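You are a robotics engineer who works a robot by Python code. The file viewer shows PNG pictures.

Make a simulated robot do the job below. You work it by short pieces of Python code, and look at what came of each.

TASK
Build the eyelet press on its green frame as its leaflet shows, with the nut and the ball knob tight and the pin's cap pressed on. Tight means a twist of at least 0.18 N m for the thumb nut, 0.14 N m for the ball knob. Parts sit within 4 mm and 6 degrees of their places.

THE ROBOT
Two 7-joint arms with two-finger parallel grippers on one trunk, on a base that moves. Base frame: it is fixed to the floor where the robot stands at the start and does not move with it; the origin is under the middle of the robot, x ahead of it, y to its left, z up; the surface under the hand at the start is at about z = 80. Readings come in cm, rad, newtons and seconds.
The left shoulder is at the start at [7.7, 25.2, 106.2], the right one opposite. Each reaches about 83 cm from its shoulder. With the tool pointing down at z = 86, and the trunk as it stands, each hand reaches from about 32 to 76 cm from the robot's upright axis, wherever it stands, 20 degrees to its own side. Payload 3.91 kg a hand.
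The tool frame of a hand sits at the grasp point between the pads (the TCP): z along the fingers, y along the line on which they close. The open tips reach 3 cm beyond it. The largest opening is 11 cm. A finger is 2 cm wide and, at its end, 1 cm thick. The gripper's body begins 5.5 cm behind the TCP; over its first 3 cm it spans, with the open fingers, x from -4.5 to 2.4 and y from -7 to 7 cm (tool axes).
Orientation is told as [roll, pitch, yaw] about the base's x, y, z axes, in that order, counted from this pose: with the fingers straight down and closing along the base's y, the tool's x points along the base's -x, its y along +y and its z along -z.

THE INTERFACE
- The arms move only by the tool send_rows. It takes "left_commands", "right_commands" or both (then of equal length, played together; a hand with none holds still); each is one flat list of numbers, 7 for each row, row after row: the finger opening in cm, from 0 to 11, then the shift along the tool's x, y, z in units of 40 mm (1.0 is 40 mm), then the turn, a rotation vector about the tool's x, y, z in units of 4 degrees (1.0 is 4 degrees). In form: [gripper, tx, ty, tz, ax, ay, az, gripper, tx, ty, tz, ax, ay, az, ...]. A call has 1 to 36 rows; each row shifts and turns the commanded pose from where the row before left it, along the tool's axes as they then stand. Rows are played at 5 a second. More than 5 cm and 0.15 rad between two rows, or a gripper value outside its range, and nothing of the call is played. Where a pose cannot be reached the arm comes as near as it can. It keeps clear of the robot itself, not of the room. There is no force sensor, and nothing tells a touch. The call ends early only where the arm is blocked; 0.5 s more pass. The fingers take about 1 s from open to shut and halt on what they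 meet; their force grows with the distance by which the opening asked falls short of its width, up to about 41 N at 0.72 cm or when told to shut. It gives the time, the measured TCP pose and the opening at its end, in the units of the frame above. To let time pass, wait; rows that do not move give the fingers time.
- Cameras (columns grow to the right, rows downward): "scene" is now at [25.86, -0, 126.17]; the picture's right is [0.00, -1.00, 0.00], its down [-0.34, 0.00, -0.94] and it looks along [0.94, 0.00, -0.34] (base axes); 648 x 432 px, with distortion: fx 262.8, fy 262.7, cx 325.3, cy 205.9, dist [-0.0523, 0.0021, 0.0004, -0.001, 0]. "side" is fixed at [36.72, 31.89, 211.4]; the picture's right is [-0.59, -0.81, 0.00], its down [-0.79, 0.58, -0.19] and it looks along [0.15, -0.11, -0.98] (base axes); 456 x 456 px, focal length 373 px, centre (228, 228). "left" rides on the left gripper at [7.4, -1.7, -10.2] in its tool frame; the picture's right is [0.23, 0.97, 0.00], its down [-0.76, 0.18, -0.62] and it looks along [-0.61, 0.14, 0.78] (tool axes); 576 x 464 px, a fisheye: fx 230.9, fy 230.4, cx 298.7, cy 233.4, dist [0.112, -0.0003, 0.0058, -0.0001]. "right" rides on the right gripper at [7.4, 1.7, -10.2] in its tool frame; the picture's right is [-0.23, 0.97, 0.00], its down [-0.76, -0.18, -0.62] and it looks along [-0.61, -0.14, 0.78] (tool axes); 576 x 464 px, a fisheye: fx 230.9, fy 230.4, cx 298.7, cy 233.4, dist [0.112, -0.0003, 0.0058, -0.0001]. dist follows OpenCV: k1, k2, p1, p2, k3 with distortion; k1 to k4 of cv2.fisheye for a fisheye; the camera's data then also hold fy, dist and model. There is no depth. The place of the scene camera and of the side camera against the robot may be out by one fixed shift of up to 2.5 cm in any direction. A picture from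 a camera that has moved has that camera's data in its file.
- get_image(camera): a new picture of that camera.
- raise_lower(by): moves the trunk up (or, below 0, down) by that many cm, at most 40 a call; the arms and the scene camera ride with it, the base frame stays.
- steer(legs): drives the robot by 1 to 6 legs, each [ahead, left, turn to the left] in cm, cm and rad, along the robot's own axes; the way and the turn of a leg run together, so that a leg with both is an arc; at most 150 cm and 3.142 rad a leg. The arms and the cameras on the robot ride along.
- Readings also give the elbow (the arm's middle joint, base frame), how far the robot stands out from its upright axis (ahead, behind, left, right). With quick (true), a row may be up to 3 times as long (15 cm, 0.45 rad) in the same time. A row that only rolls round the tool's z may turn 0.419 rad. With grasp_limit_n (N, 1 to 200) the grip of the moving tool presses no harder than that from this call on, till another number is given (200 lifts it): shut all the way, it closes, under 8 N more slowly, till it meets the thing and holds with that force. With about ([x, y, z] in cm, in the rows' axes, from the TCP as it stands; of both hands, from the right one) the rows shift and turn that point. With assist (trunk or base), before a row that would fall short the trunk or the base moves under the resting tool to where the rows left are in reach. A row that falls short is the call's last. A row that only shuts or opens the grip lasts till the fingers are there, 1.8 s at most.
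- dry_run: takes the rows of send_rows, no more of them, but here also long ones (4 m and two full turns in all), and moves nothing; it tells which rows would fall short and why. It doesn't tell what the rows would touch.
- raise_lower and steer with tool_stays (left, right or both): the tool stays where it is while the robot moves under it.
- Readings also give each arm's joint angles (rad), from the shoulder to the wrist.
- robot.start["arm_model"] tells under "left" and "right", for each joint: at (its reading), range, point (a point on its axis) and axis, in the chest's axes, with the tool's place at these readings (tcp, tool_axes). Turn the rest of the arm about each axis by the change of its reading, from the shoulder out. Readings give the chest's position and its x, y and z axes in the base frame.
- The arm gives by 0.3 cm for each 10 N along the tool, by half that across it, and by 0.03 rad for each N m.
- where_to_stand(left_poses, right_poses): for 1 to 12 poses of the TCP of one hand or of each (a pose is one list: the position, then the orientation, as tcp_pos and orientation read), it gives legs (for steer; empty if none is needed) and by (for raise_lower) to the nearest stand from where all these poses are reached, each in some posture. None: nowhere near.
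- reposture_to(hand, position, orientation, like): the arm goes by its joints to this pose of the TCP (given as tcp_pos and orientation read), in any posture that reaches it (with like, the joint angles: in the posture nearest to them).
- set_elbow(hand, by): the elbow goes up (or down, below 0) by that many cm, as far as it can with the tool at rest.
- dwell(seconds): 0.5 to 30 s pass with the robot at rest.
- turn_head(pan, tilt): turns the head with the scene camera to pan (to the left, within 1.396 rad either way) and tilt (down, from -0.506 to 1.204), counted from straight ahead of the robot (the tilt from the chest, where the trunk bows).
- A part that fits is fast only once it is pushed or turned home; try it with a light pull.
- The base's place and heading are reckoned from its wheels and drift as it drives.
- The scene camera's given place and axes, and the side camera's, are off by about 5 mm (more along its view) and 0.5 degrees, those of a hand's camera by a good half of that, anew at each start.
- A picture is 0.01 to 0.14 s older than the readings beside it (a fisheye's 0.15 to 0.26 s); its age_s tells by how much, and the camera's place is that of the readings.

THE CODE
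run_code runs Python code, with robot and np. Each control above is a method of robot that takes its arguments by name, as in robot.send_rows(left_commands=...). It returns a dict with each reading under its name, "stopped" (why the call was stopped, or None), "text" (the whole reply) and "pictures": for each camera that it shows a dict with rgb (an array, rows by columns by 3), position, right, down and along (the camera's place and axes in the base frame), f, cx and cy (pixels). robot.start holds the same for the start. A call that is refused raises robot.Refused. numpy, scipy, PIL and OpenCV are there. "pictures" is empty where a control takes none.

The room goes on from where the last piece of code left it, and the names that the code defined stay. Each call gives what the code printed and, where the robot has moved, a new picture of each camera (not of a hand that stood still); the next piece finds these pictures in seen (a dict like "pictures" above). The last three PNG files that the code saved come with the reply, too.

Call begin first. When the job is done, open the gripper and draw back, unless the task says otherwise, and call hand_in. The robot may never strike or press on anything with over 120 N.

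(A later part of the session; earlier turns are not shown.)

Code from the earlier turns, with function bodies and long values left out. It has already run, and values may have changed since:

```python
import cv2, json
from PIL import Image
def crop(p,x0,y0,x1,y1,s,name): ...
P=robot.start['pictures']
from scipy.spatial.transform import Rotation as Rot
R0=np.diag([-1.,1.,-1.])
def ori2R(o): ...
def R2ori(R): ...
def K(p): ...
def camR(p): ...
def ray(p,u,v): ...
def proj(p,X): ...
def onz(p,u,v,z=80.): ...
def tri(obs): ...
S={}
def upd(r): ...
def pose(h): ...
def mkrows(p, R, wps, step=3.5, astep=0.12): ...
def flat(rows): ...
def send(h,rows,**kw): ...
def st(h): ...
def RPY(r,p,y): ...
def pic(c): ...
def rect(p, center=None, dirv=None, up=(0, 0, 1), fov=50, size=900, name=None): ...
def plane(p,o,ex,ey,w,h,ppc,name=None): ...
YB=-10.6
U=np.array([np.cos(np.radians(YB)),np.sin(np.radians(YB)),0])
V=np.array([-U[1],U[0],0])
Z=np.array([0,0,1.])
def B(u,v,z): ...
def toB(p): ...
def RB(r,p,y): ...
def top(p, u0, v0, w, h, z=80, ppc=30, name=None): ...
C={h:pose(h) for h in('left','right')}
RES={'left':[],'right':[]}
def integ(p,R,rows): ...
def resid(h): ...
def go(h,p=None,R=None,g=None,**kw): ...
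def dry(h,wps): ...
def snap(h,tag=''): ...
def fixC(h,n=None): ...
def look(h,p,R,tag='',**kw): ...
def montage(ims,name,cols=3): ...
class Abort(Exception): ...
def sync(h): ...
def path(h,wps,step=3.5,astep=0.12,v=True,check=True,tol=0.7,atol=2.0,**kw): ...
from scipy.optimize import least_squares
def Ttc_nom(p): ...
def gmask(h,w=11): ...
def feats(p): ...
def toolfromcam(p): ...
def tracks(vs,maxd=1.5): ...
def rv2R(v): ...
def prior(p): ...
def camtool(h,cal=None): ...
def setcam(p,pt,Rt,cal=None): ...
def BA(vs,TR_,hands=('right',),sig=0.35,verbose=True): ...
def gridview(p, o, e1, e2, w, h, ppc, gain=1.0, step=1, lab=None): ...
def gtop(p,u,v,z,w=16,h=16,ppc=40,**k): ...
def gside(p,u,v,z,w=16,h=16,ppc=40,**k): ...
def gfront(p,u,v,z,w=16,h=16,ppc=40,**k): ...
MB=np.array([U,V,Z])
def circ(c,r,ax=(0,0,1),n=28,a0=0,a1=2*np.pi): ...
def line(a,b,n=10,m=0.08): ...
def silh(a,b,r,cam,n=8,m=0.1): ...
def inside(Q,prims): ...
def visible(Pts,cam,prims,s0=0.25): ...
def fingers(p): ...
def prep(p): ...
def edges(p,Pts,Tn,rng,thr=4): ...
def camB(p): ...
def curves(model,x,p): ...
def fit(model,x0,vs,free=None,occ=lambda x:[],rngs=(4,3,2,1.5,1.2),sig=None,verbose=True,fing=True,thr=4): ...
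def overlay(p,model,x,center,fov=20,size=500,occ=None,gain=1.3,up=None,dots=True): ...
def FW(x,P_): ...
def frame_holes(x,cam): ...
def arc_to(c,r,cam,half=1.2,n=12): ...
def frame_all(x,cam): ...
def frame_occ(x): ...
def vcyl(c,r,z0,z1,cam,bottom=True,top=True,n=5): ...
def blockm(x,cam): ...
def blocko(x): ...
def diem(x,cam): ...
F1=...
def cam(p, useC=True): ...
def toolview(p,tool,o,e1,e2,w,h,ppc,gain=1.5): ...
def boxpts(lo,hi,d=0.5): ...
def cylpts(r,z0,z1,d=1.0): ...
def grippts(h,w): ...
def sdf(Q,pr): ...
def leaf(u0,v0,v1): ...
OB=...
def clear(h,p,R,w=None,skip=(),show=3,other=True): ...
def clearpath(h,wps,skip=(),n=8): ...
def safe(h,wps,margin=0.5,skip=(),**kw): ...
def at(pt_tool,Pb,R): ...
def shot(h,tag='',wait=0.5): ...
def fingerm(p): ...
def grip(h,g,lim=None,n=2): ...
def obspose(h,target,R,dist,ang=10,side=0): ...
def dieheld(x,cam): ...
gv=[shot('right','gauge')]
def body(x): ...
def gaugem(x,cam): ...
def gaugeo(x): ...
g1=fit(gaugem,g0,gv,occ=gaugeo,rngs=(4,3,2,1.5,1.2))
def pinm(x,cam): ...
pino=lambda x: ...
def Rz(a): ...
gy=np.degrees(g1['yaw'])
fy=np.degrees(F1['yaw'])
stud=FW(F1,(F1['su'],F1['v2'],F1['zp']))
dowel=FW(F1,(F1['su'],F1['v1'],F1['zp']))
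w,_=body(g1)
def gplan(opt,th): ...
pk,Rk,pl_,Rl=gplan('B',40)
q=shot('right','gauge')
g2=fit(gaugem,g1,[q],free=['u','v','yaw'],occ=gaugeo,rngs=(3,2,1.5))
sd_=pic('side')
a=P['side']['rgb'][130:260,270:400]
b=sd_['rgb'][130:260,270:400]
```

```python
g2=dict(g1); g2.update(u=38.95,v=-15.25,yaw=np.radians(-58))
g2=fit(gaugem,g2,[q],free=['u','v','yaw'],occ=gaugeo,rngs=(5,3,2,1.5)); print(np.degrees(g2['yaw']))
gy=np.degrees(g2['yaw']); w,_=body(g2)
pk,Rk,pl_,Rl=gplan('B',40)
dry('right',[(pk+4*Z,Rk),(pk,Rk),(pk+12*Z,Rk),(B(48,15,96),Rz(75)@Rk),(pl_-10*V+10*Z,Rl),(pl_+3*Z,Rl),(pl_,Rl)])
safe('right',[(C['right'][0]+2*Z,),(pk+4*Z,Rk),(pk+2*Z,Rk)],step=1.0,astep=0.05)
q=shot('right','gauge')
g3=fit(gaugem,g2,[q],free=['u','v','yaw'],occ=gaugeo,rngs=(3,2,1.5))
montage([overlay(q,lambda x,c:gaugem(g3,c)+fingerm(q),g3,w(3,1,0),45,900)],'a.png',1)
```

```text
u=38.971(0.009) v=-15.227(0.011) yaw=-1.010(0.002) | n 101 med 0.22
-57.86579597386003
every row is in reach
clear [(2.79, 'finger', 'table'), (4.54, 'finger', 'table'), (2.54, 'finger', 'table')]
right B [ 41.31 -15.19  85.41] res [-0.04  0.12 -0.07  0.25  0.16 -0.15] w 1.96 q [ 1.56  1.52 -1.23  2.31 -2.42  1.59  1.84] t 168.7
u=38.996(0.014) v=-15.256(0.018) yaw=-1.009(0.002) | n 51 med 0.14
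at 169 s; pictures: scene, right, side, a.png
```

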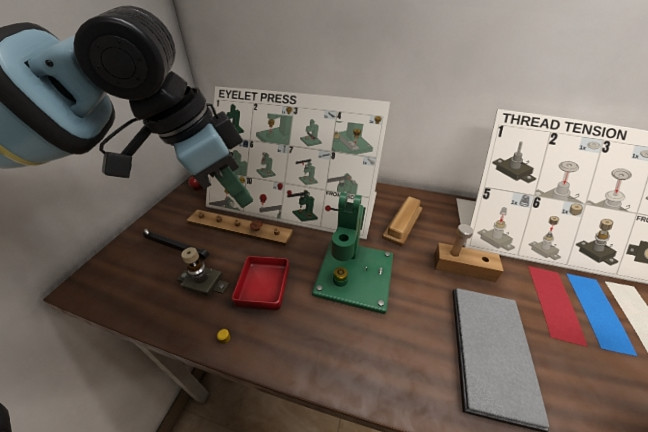

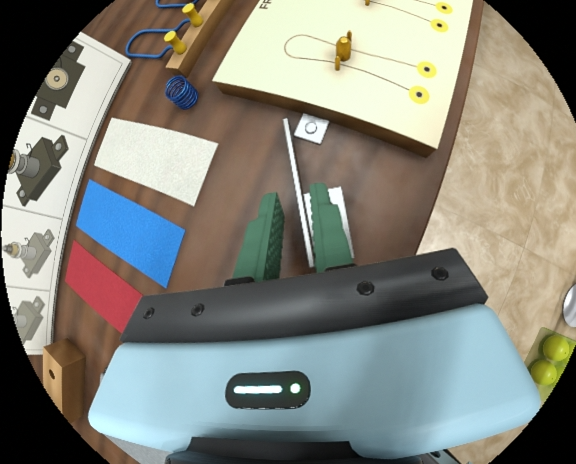

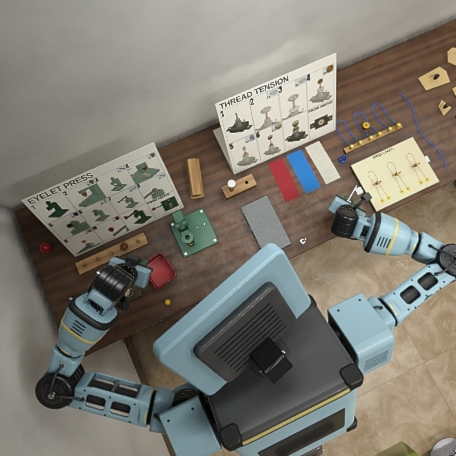

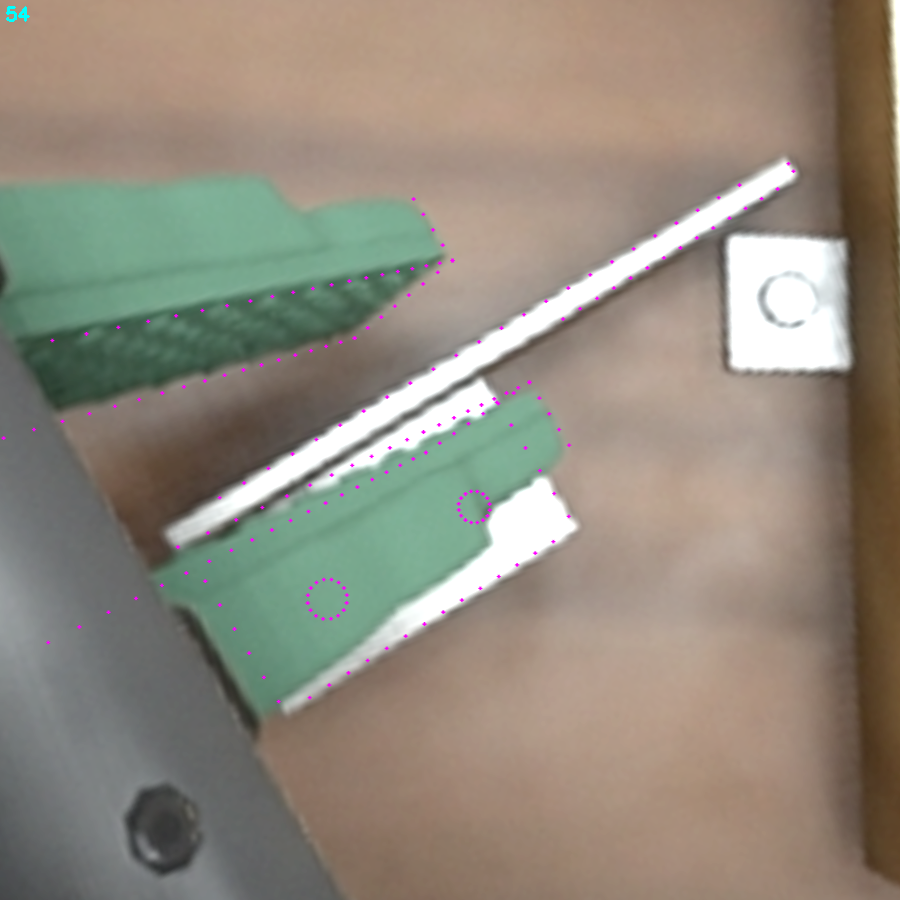

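```python
go('right',pk,Rk,1.6,step=0.5)
q0=shot('right','gauge')
g4=fit(gaugem,g3,[q0],free=['u','v','yaw'],occ=gaugeo,rngs=(3,2,1.5))
if np.hypot(g4['u']-g3['u'],g4['v']-g3['v'])>0.3: raise Abort('moved')
grip('right',0,200)
q1=shot('right','gauge')
g5=fit(gaugem,g4,[q1],free=['u','v','yaw'],occ=gaugeo,rngs=(3,2,1.5))
go('right',pk+3*Z,step=0.6)
q2=shot('right','gauge')
def carry(x,qa,qb):
    # pose of a held body x (seen in view qa) as it stands in view qb
    (pa,Ra),(pb,Rb)=(qa['tool'] if isinstance(qa,dict) else qa),(qb['tool'] if isinstance(qb,dict) else qb); w,Rm=body(x)
    o=MB@(pb+Rb@Ra.T@(B(*w(0,0,0))-pa)); Rn=MB@Rb@Ra.T@MB.T@Rm; e=Rot.from_matrix(Rn).as_euler('xyz')
    y=dict(x); y.update(u=o[0],v=o[1],z=o[2],rx=e[0],ry=e[1],yaw=e[2]); return y
g6=carry(g5,q1,q2)
montage([overlay(q_,gaugem,g_,body(g_)[0](3,1,0),48,800) for q_,g_ in((q1,g5),(q2,g6))],'a.png',2)
```

```text
right B [ 41.38 -15.16  83.33] res [ 0.03  0.16 -0.15  0.44  0.17 -0.02] w 1.61 q [ 1.52  1.51 -1.26  2.29 -2.47  1.56  1.87] t 170.2
u=38.981(0.014) v=-15.279(0.014) yaw=-1.006(0.002) | n 65 med 0.15
right grip 0.32 res [ 0.03  0.17 -0.14  0.34  0.11 -0.08]
u=38.980(0.010) v=-15.270(0.012) yaw=-1.004(0.002) | n 75 med 0.19
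right B [ 41.31 -15.24  86.38] res [-0.04  0.07 -0.1   0.32  0.15 -0.06] w 0.32 q [ 1.56  1.53 -1.2   2.32 -2.4   1.6   1.82] t 173.5
at 174 s; pictures: scene, right, side, a.png
```

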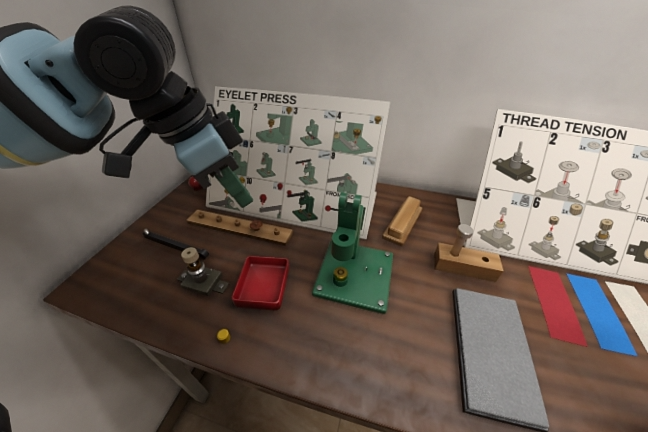

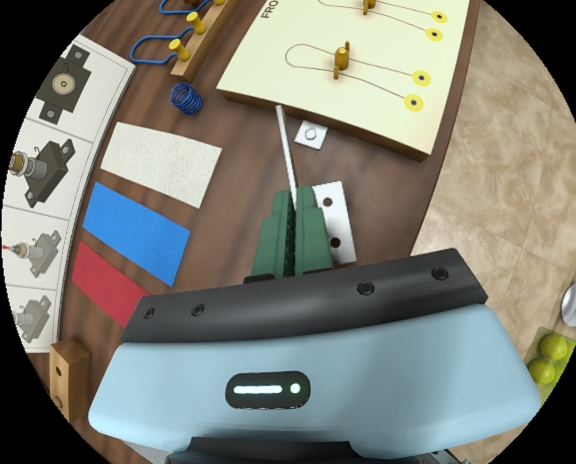

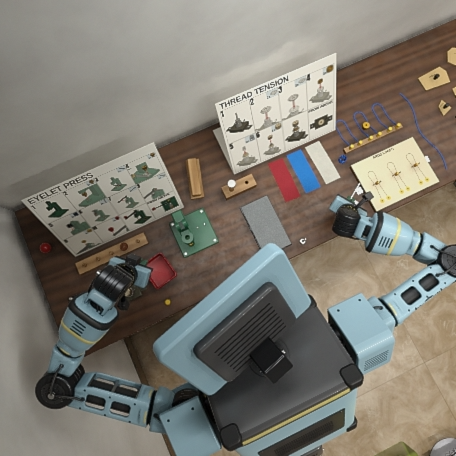

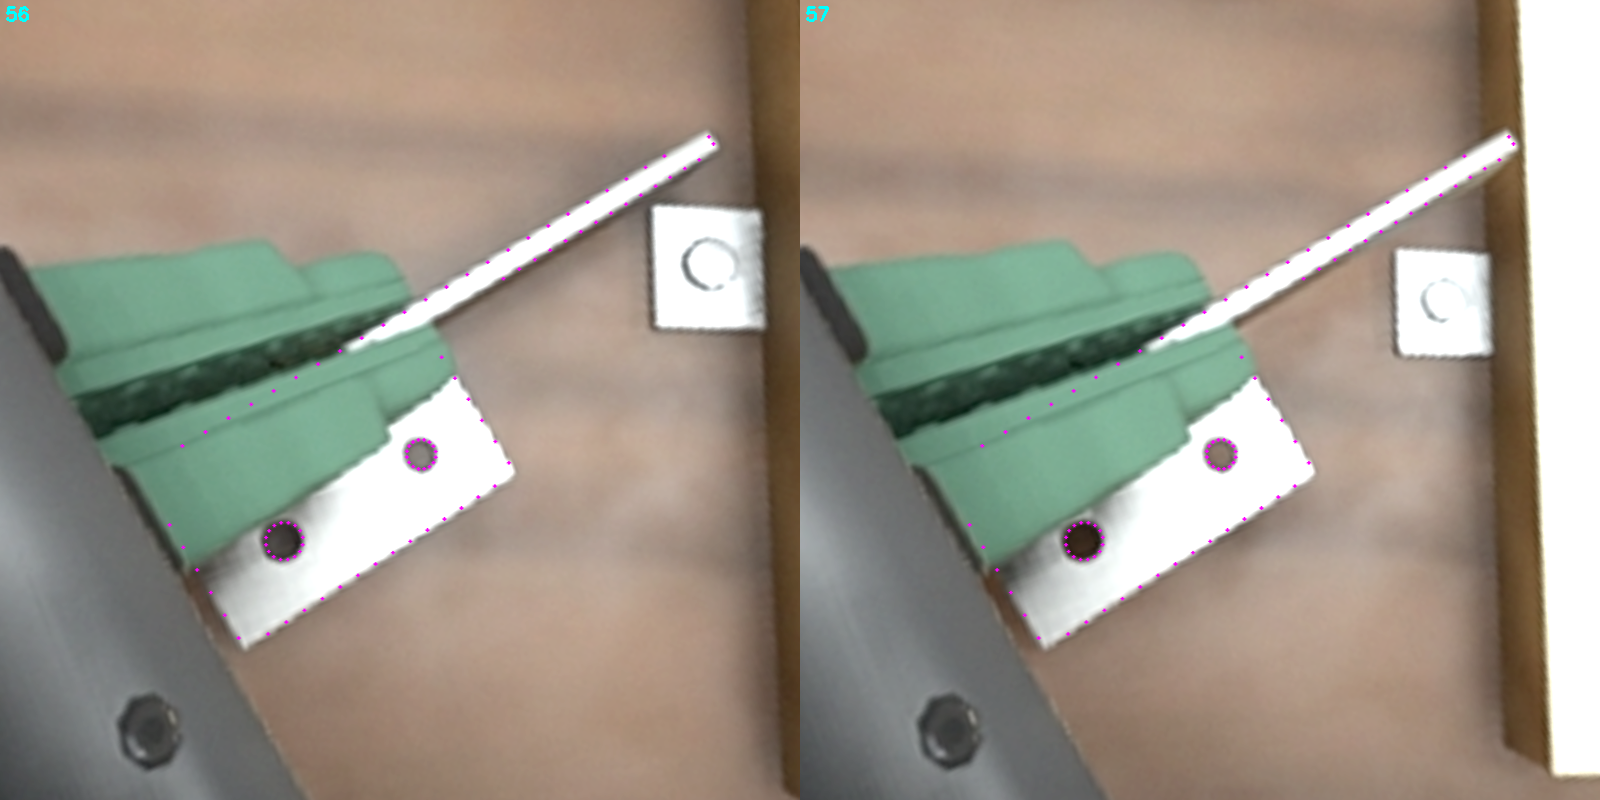

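```python
def held(x,q):
    pa,Ra=q['tool']; w,Rm=body(x); return Ra.T@(B(*w(0,0,0))-pa), Ra.T@MB.T@Rm
def place(hd,o,Rb):
    R=MB.T@Rb@hd[1].T; return B(*o)-R@hd[0],R
def Rzb(deg): return Rot.from_euler('z',deg,degrees=True).as_matrix()
hg=held(g5,q1)
pl_,Rl=place(hg,(stud[0],stud[1],F1['zp']+0.33),Rzb(90+fy)); print(toB(pl_),np.degrees(R2ori(Rl)))
safe('right',[(pk+13*Z,Rk),(B(46,10,97),Rz(75)@Rk),(pl_-11*V+11*Z-3*U,Rl)],step=2.5,astep=0.08)
safe('right',[(pl_-10*V+3.3*Z+0.3*U,Rl)],step=1.5)
q=shot('right','gauge')
g6=carry(g5,q1,q)
montage([overlay(q,lambda x,c:gaugem(g6,c)+frame_all(F1,c),F1,(55.5,31,84),70,1000,frame_occ)],'a.png',1)
```

```text
[54.9  34.36 84.75] [  -0.08   39.77 -101.57]
clear [(4.79, 'finger', 'table'), (11.71, 'finger', 'pin'), (9.67, 'body', 'ram')]
right B [51.94 23.55 95.81] res [ 0.04  0.19  0.06  0.23 -0.03 -0.32] w 0.32 q [ 1.83  0.71 -1.04  1.8  -1.37  1.34 -0.53] t 182.3
clear [(2.03, 'body', 'ram')]
right B [55.11 24.55 87.97] res [-0.09  0.19 -0.08  0.23 -0.03 -0.32] w 0.32 q [ 1.72  0.64 -1.09  1.66 -1.45  1.26 -0.68] t 184.3
at 185 s; pictures: scene, right, side, a.png
```

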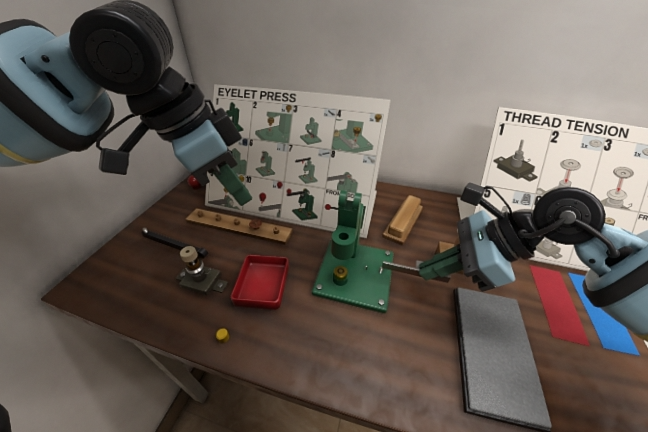

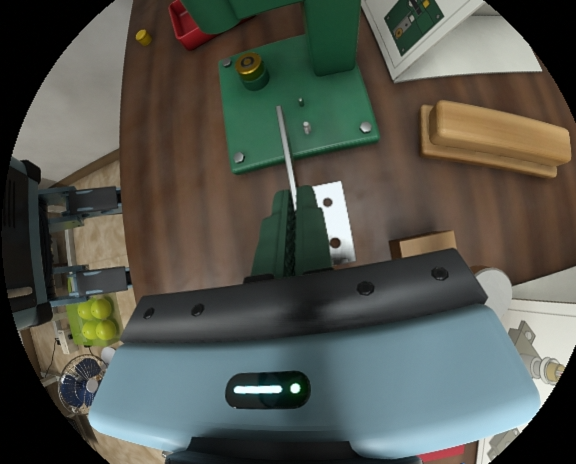

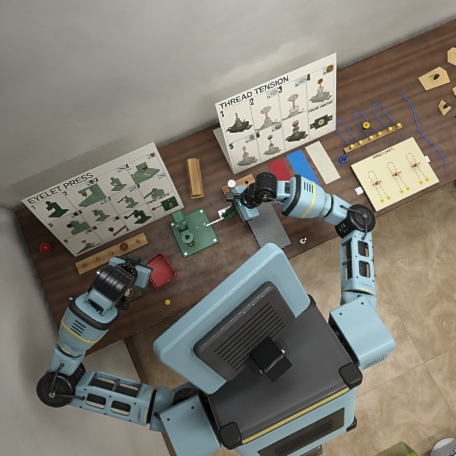

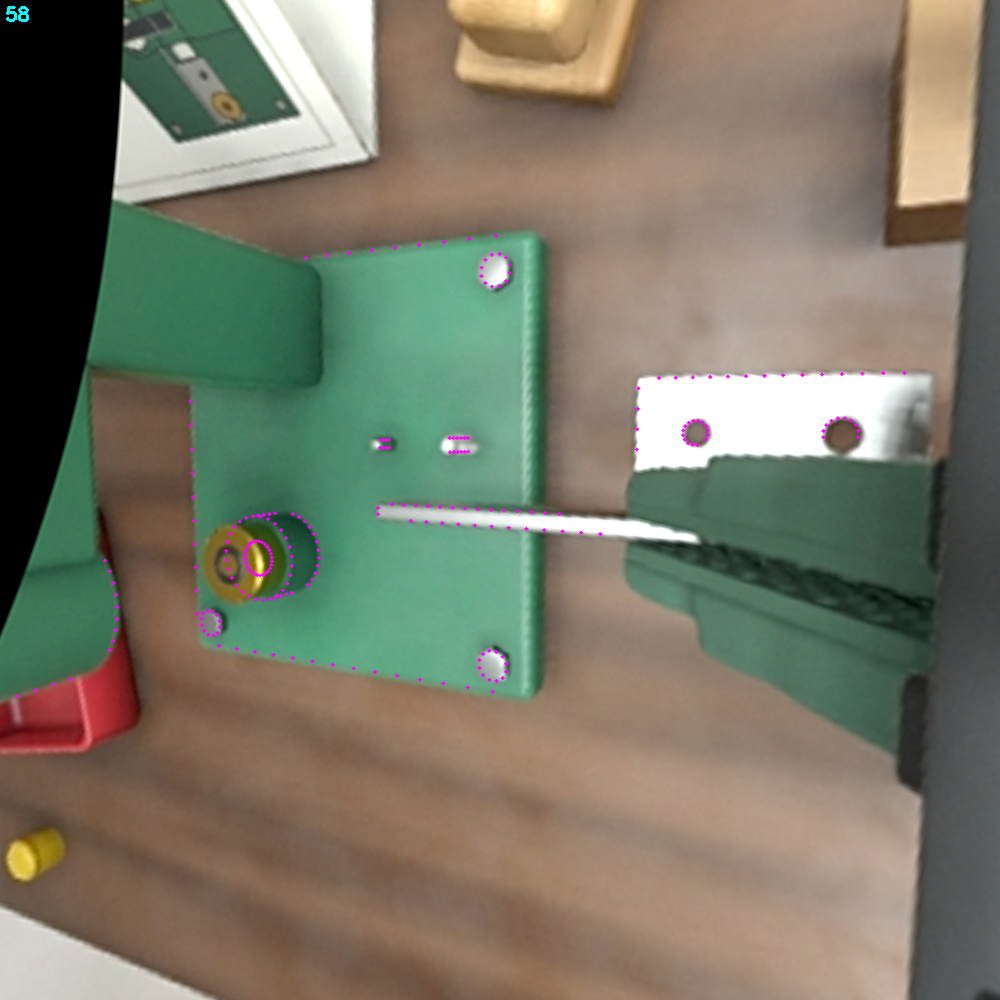

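```python
STATE={'die':True}
def frame_loc(x,cam):
    w=lambda *a:FW(x,a); cs=frame_all(x,cam)
    if STATE.get('die'):
        cs=cs[2:]+[circ(w(0,0,x['zb']+1.2),0.62),circ(w(0,0,x['zb']+1.2),0.34,n=14),circ(w(0,0,x['zb']+1.15),1.24)]
    return cs
def lococc(x): return frame_occ(x)+[('cyl',(x['u'],x['v'],82),(x['u'],x['v'],83.8),1.15)]
def localize(p,extra=[],model=None,rngs=(3,2,1.5,1.2),sp_=0.08,sr=0.002,verbose=True,x=None):
    model=model or frame_loc; x=x or F1; pt0,Rt0=p['tool']; d=np.zeros(6); mk=lambda d:setcam(p,pt0+B(*d[:3]),rv2R(B(*d[3:]))@Rt0); prep(p)
    for rng in rngs:
        q=mk(d); Pts,Tn=curves(model,x,q); e,n,ok=edges(q,Pts,Tn,rng); ok&=visible(Pts,camB(q),lococc(x)+fingers(q)+extra)
        f=lambda d:np.r_[(((proj(mk(d),Pts@MB)-e)*n).sum(1))[ok],0.6*d[:3]/sp_,0.6*d[3:]/sr]
        so=least_squares(f,d,loss='soft_l1',f_scale=0.3,x_scale=[1,1,1,.02,.02,.02]); d=so.x
    if verbose: print('loc',p['id'],d[:3],np.degrees(d[3:]),'n',ok.sum(),'med %.2f'%np.median(abs(so.fun[:-6])))
    return mk(d)
safe('right',[(pl_-5*V+3.3*Z+0.3*U,Rl)],step=1.5); qa=localize(shot('right','gauge'))
safe('right',[(pl_+3.3*Z+0.3*U,Rl),(pl_+2.3*Z,Rl)],step=1.0); qb=shot('right','gauge')
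gocc=lambda g:[('obox',body(g)[0](1.3,0.4,-.15),body(g)[1],(2.9,1.7,.2))]+gaugeo(g)
qb=localize(qb,gocc(carry(g5,q1,qb))); g6=carry(g5,q1,qb); print({k:round(g6[k],3) for k in('u','v','z','rx','ry','yaw')},stud)
montage([overlay(qa,frame_loc,F1,(56.9,34.5,82),22,800,frame_occ),overlay(qb,lambda x,c:gaugem(g6,c)+frame_loc(F1,c),F1,(56.9,34.5,83),30,800,frame_occ)],'a.png',2)
```

```text
clear [(2.05, 'body', 'ram')]
right B [55.25 29.3  88.17] res [ 0.05 -0.06  0.12  0.11  0.11 -0.38] w 0.32 q [ 1.74  0.53 -1.12  1.63 -1.51  1.24 -0.6 ] t 186.1
loc 59 [ 0.03 -0.02  0.06] [-0.06  0.06 -0.24] n 240 med 0.22
clear [(3.0, 'finger', 'col'), (2.38, 'finger', 'boss')]
right B [55.01 34.47 87.08] res [ 0.11  0.11  0.03  0.06  0.07 -0.3 ] w 0.32 q [ 1.75  0.41 -1.16  1.58 -1.58  1.2  -0.54] t 188.3
loc 60 [ 0.06 -0.05  0.11] [-0.24 -0.04 -0.25] n 185 med 0.24
{'u': np.float64(57.004), 'v': np.float64(33.061), 'z': np.float64(84.135), 'rx': np.float64(0.001), 'ry': np.float64(0.003), 'yaw': np.float64(1.554)} [56.9  33.13 81.37]
at 189 s; pictures: scene, right, side, a.png
```

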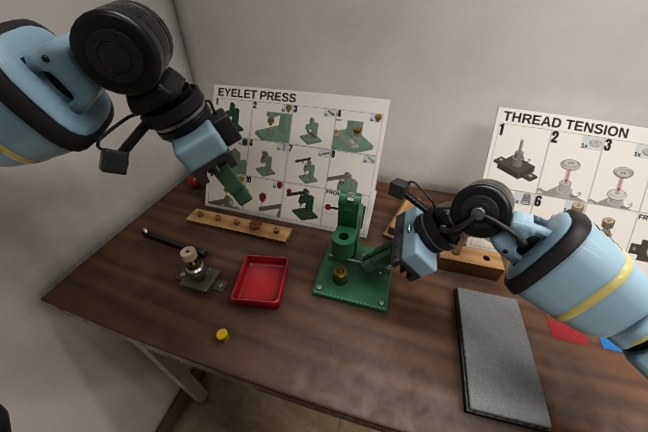

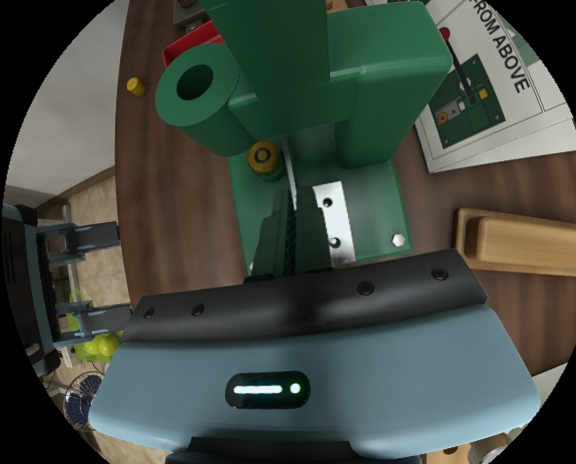

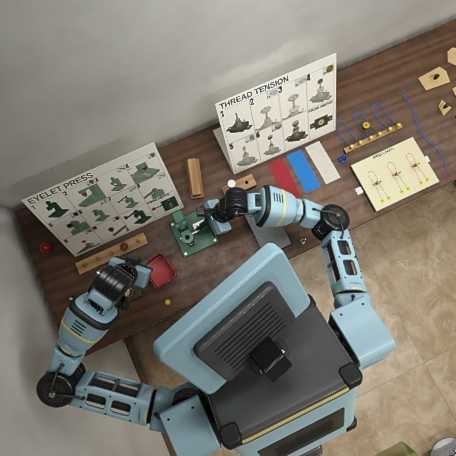

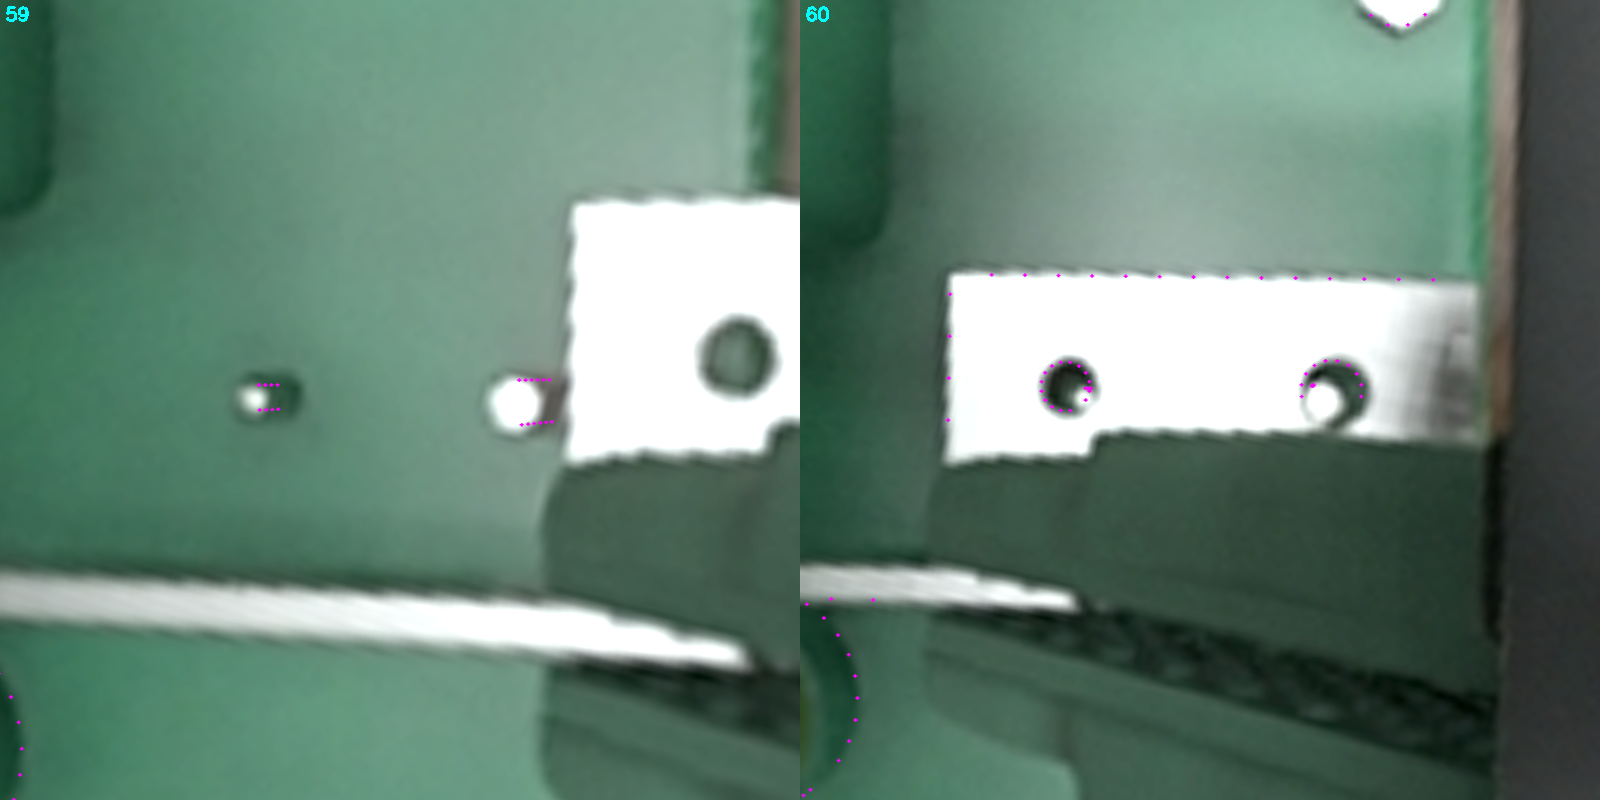

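```python
def adjust(h,about,dp,dyaw=0,Rd_=None):
    p,R=C[h]; Rm=Rz(dyaw) if Rd_ is None else Rd_; a=B(*about); return a+Rm@(p-a)+B(*dp),Rm@R
p2,R2=adjust('right',(57,33.06,84),(-0.09,0.08,-0.45),0.35)
go('right',p2,R2,step=0.3)
qa=shot('right','gauge'); qa=localize(qa,gocc(carry(g5,q1,qa))); g6=carry(g5,q1,qa); print({k:round(g6[k],3) for k in('u','v','z','rx','ry','yaw')},stud)
montage([overlay(qa,None,F1,(56.9,34.5,83),25,900,frame_occ,gain=1)],'a.png',1)
```

```text
right B [54.87 34.43 86.71] res [ 0.07  0.    0.11  0.06  0.11 -0.16] w 0.32 q [ 1.74  0.41 -1.16  1.58 -1.58  1.2  -0.55] t 189.5
loc 61 [ 0.04 -0.05  0.14] [-0.25 -0.02 -0.19] n 175 med 0.24
{'u': np.float64(56.869), 'v': np.float64(33.155), 'z': np.float64(83.727), 'rx': np.float64(0.001), 'ry': np.float64(0.003), 'yaw': np.float64(1.563)} [56.9  33.13 81.37]
at 190 s; pictures: scene, right, side, a.png
```

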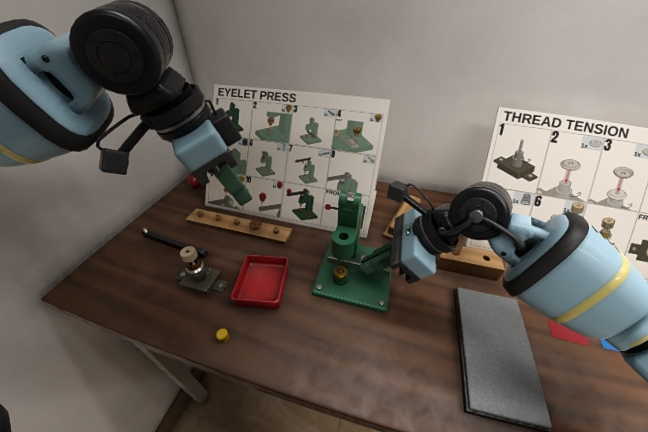

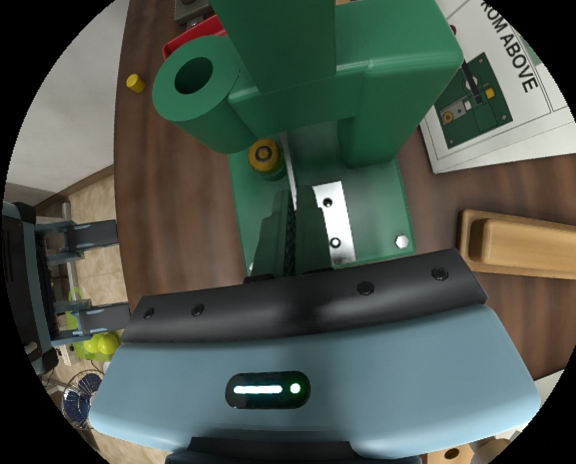

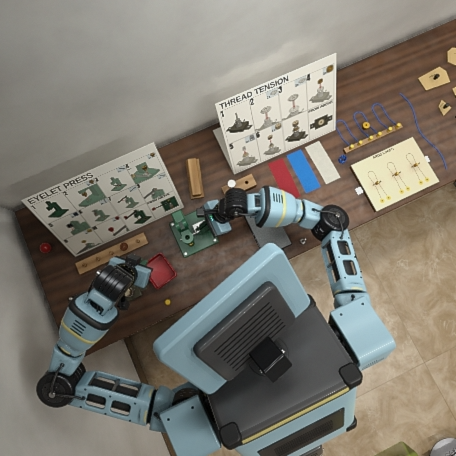

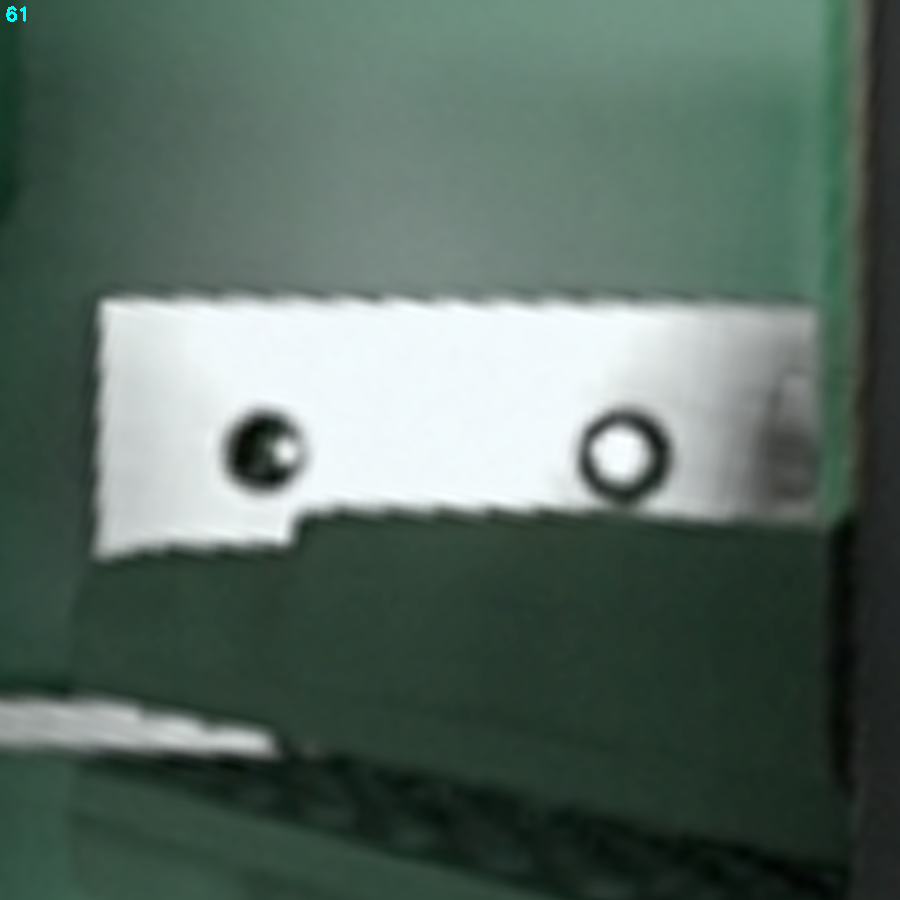

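```python
ims=[]
for dz in(1.0,1.75,2.1):
    go('right',p2-dz*Z+0.01*U,step=0.2)
    qa=shot('right','gauge'); qa=localize(qa,gocc(carry(g5,q1,qa))); g6=carry(g5,q1,qa); print({k:round(float(g6[k]),3) for k in('u','v','z','rx','ry','yaw')})
    ims.append(overlay(qa,gaugem,g6,(56,36,82),45,600,gain=1))
    if resid('right')[2]>0.4: break
montage(ims,'a.png',3)
```

```text
right B [54.87 34.5  85.66] res [ 0.06  0.07  0.06  0.06  0.2  -0.14] w 0.32 q [ 1.72  0.41 -1.17  1.58 -1.59  1.18 -0.56] t 191.5
loc 62 [ 0.01 -0.04  0.06] [-0.24 -0.01 -0.2 ] n 193 med 0.26
{'u': 56.855, 'v': 33.149, 'z': 82.647, 'rx': 0.002, 'ry': 0.003, 'yaw': 1.563}
right B [54.98 34.52 84.87] res [ 0.16  0.09  0.02  0.06  0.2  -0.03] w 0.32 q [ 1.71  0.41 -1.18  1.57 -1.6   1.18 -0.57] t 193.1
loc 63 [ 0.02 -0.03  0.04] [-0.2  -0.01 -0.17] n 204 med 0.25
{'u': 56.917, 'v': 33.174, 'z': 81.905, 'rx': 0.002, 'ry': 0.003, 'yaw': 1.563}
right B [55.01 34.39 84.85] res [ 0.2  -0.04  0.35  0.06  0.11 -0.1 ] w 0.32 q [ 1.71  0.41 -1.18  1.57 -1.6   1.17 -0.57] t 194.1
loc 64 [ 0.04 -0.02  0.18] [-0.22 -0.04 -0.19] n 206 med 0.28
{'u': 56.936, 'v': 33.159, 'z': 81.771, 'rx': -0.0, 'ry': 0.004, 'yaw': 1.563}
at 195 s; pictures: scene, right, side, a.png
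```

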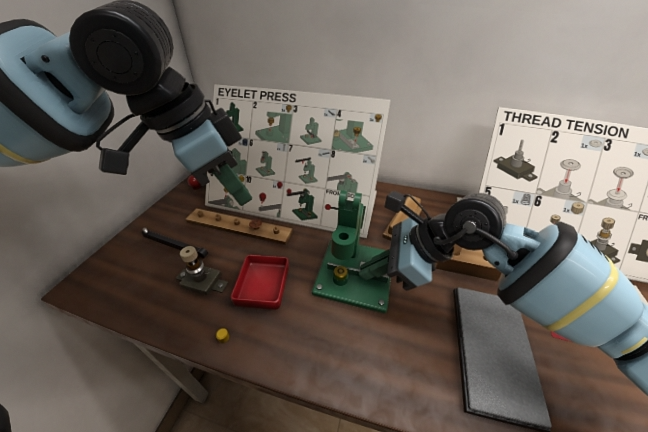

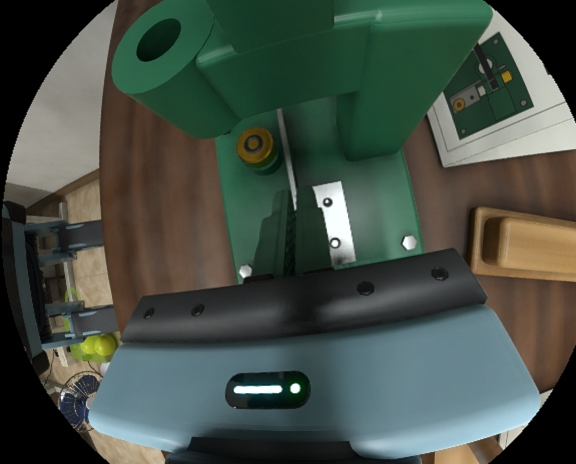

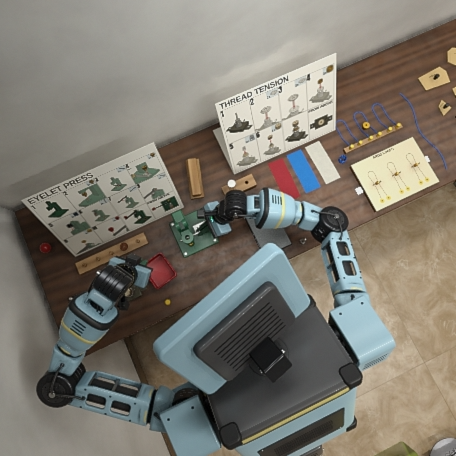

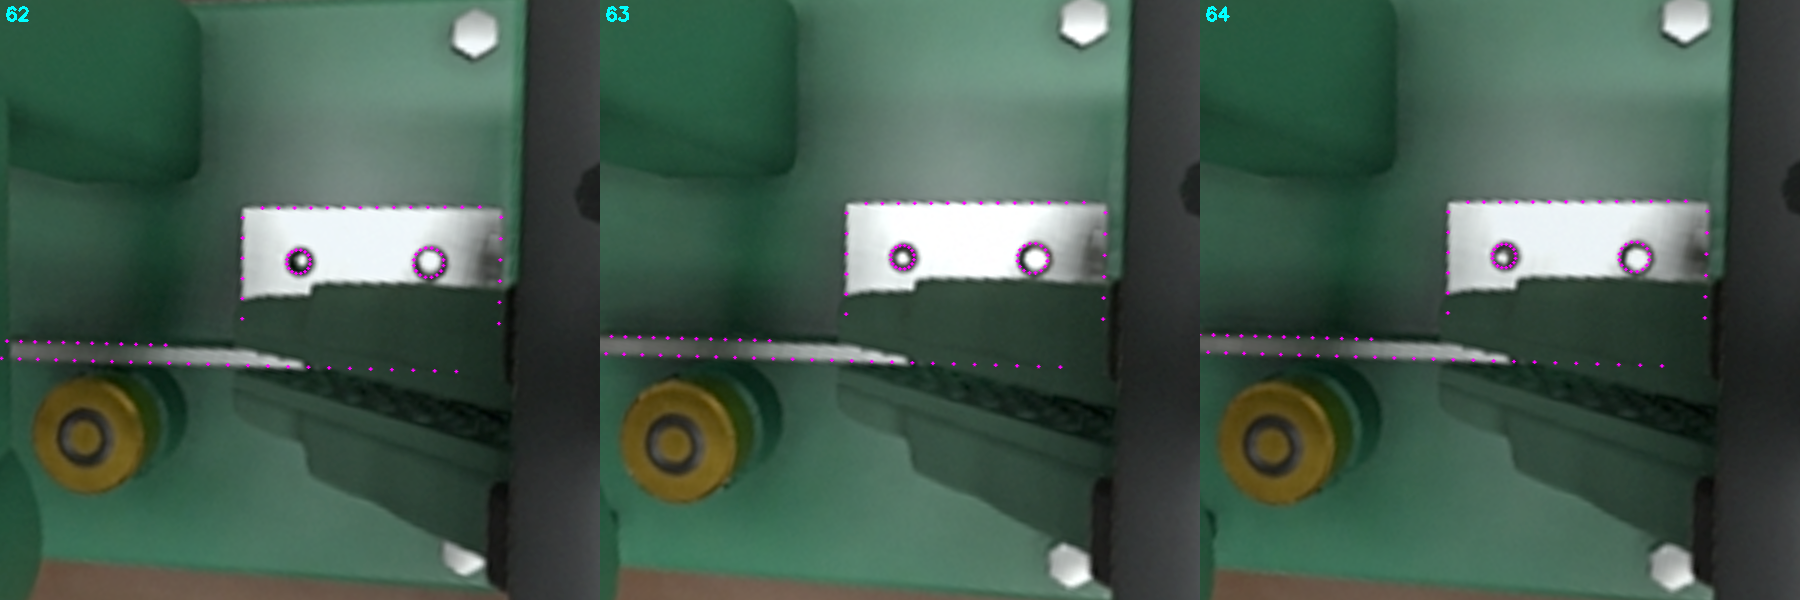

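```python
go('right',p2-1.9*Z+0.01*U,step=0.2)
grip('right',0.95)
p0=C['right'][0]
go('right',p0+2*Z-0.5*V,step=0.5)
safe('right',[(p0+6*Z-5*V,None,3.0)],step=1.5)
qa=localize(shot('right','gauge'),gocc(g6))
g7=fit(gaugem,dict(g6,rx=0,ry=0),[qa],free=['u','v','yaw'],occ=gaugeo,rngs=(3,2,1.5)); print(np.degrees(g7['yaw']))
OB['gauge']=('box',(54.7,31.6,81),(55.2,43.4,82.9)); OB['foot']=('box',(54.7,31.6,81),(58.1,37.2,81.8)); OB['stud']=('cyl',(stud[0],stud[1],81),(stud[0],stud[1],83.2),0.27)
montage([overlay(qa,None,g7,(56,36,82),45,900,gain=1)],'a.png',1)
```

```text
right B [54.87 34.56 84.83] res [ 0.05  0.14  0.13 -0.06  0.24 -0.22] w 0.32 q [ 1.74  0.41 -1.2   1.57 -1.58  1.16 -0.56] t 195.8
right grip 1.01 res [ 0.08  0.03  0.24 -0.12  0.11  0.07]
right B [54.95 33.98 86.89] res [ 0.13  0.05  0.19 -0.12  0.11  0.07] w 1.01 q [ 1.76  0.43 -1.18  1.58 -1.56  1.19 -0.56] t 198.5
clear [(2.88, 'finger', 'plate')]
right B [54.91 29.48 90.81] res [ 0.1   0.06  0.11 -0.12  0.11  0.07] w 3.03 q [ 1.8   0.53 -1.12  1.64 -1.47  1.27 -0.58] t 200.0
loc 65 [-0.04 -0.04  0.11] [-0.38  0.02 -0.09] n 214 med 0.23
u=56.874(0.012) v=33.193(0.014) yaw=1.556(0.002) | n 76 med 0.11
89.17673538145793
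at 200 s; pictures: scene, right, side, a.png
```

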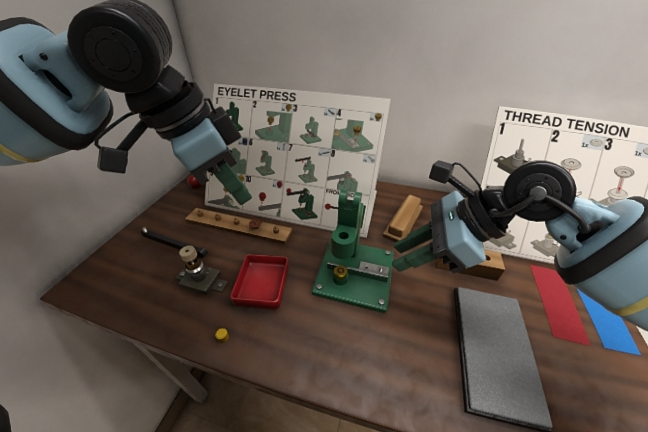

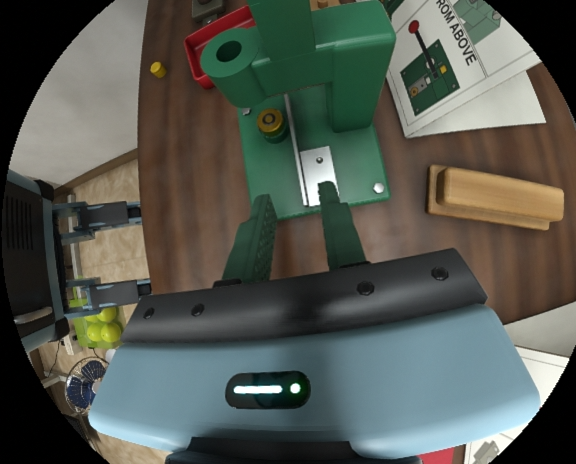

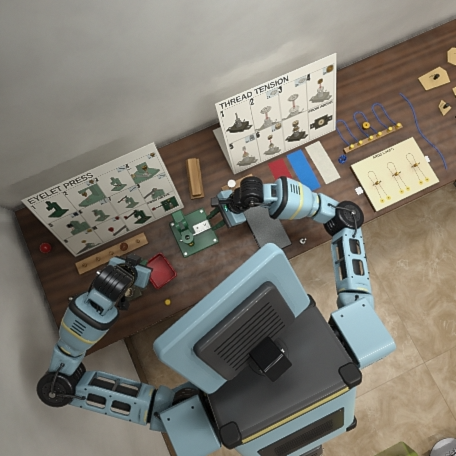

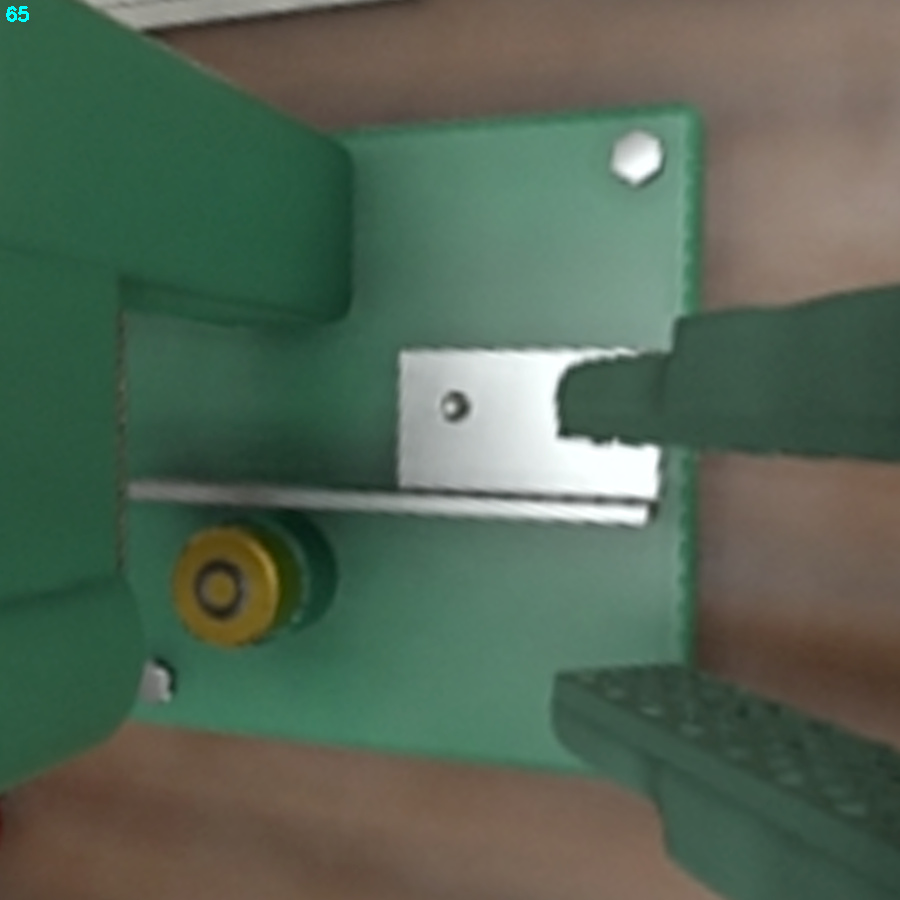

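```python
safe('right',[(B(52,24,102),None),(B(48,15,104),RB(0,0,-40))],step=3)
safe('left',[(B(44,55,108),RB(0,0,-20))])
# odometry -> map transform (planar), applied to every reading
TO={'R':np.eye(3),'t':np.zeros(3)}
RAW={}
def upd(r):
    for k,v in r.items():
        if k not in('pictures','text'): S[k]=v; RAW[k]=v
    for h in('left','right'):
        if h+'_tcp_pos' in r:
            S[h+'_tcp_pos']=(TO['R']@np.array(r[h+'_tcp_pos'])+TO['t']).tolist(); S[h+'_orientation']=R2ori(TO['R']@ori2R(r[h+'_orientation'])).tolist(); S[h+'_elbow']=(TO['R']@np.array(r[h+'_elbow'])+TO['t']).tolist()
    if r.get('stopped'): print('STOPPED:',r['stopped'])
    return r
def pic(c):
    p=dict(robot.get_image(camera=c)['pictures'][c])
    if c!='side':
        p['position']=TO['R']@np.array(p['position'])+TO['t']
        for k in('right','down','along'): p[k]=TO['R']@np.array(p[k])
    return p
def basepose():
    x,y,a=RAW['robot x, y, heading']; return TO['R']@np.array([x,y,0])+TO['t'],TO['R']@rv2R(a*Z)
def drive(legs):
    b0,Rb0=basepose(); r=upd(robot.steer(legs=legs)); upd(robot.dwell(seconds=0.5)); b1,Rb1=basepose()
    for h in C:
        p,R=C[h]; M=Rb1@Rb0.T; C[h]=(b1+M@(p-b0),M@R); RES[h]=[]; print(h,resid(h))
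    print('base',toB(b1),np.degrees(R2ori(Rb1@R0)[2])-YB); return r
upd(robot.dwell(seconds=0.5)); print(toB(basepose()[0]))
r=drive([[0,-32,0]])
upd(robot.turn_head(pan=-0.3,tilt=0.7));
```

```text
clear [(6.27, 'body', 'ram'), (13.22, 'finger', 'ram')]
right B [ 48.    15.04 103.82] res [ 0.    0.04 -0.18  0.48  0.04 -0.17] w 3.03 q [ 2.44  0.71 -1.46  1.81 -1.26  1.81 -1.3 ] t 204.0
clear [(12.64, 'finger', 'tens')]
left B [ 44.02  54.77 108.03] res [ 0.02 -0.23  0.03  0.14 -0.11  0.12] w 0.59 q [ 2.54  0.81 -1.43  1.93  2.   -1.87  0.87] t 205.5
[ 0.07 34.63  0.  ]
left [ 0.02  0.19 -0.02  0.1  -0.22  0.  ]
right [-0.1   0.26  0.03  0.26  0.31 -0.22]
base [-0.07  2.26  0.  ] -0.9164516821295496
at 211 s; pictures: scene, right, left, side
```

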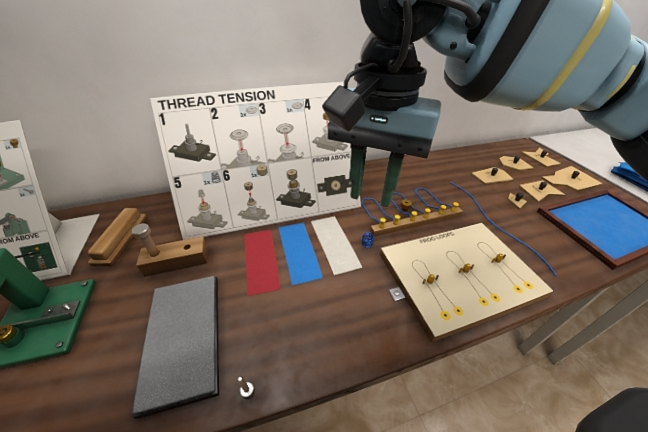

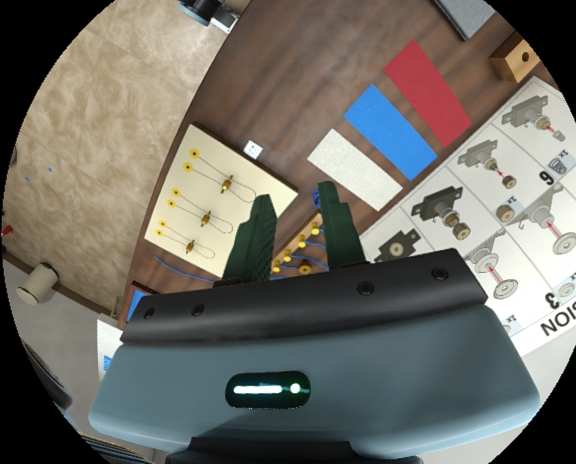

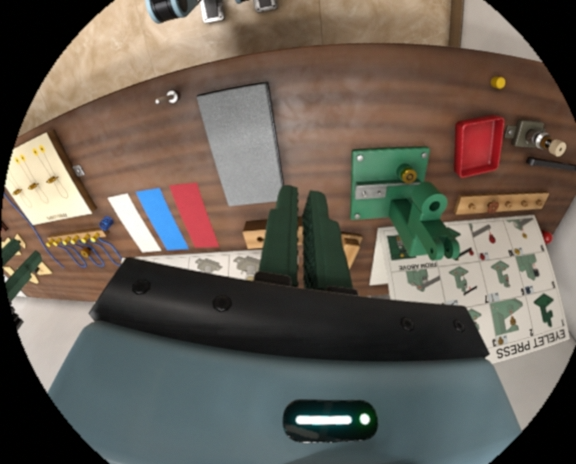

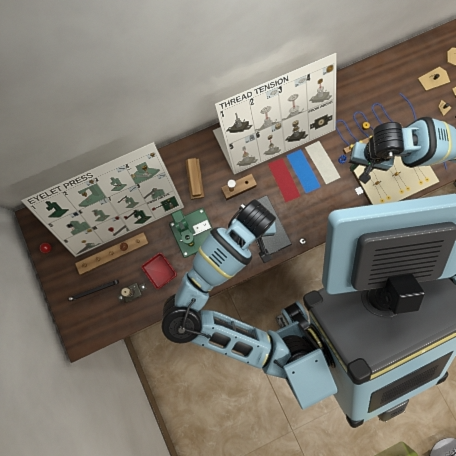

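```python
OB['rail']=('box',(58,-48,80),(61,-24,85))
nv=[]
for p,R in [(B(58,-30,95),RB(0,-10,-20)),(B(68,-36,93),RB(0,0,0)),(B(64,-38,92),RB(0,-15,-80)),(B(63,-34,90),RB(0,-35,-20))]:
    try: safe('right',[(p,R)],step=2.5,astep=0.1); nv.append(shot('right','nut'))
    except Abort as e: print(e)
montage([gtop(q,63,-32,81,22,22,36) for q in nv],'a.png',2)
```

```text
clear [(6.87, 'finger', 'rail')]
right B [ 57.88 -29.54  94.89] res [-0.12  0.46 -0.11  0.67  0.34 -0.14] w 3.03 q [ 2.27  0.87 -1.55  1.63 -1.62  1.61 -2.05] t 214.1
clear [(6.0, 'finger', 'rail')]
right B [ 67.73 -35.48  92.95] res [-0.27  0.52 -0.05  0.8   0.4  -0.06] w 3.03 q [ 2.22  0.53 -1.55  0.71 -1.56  1.67 -2.97] t 216.0
clear [(3.88, 'finger', 'rail')]
right B [ 63.76 -37.59  92.02] res [-0.24  0.41  0.02  0.19  0.48  0.01] w 3.03 q [ 2.28  0.71 -1.68  1.16 -1.72  1.67 -1.33] t 219.8
clear [(2.71, 'finger', 'rail')]
right B [ 62.86 -33.62  89.83] res [-0.14  0.38 -0.17  0.3   0.13  0.05] w 3.03 q [ 2.26  0.96 -1.73  1.75 -2.09  1.25 -1.91] t 223.5
at 224 s; pictures: scene, right, side, a.png
```

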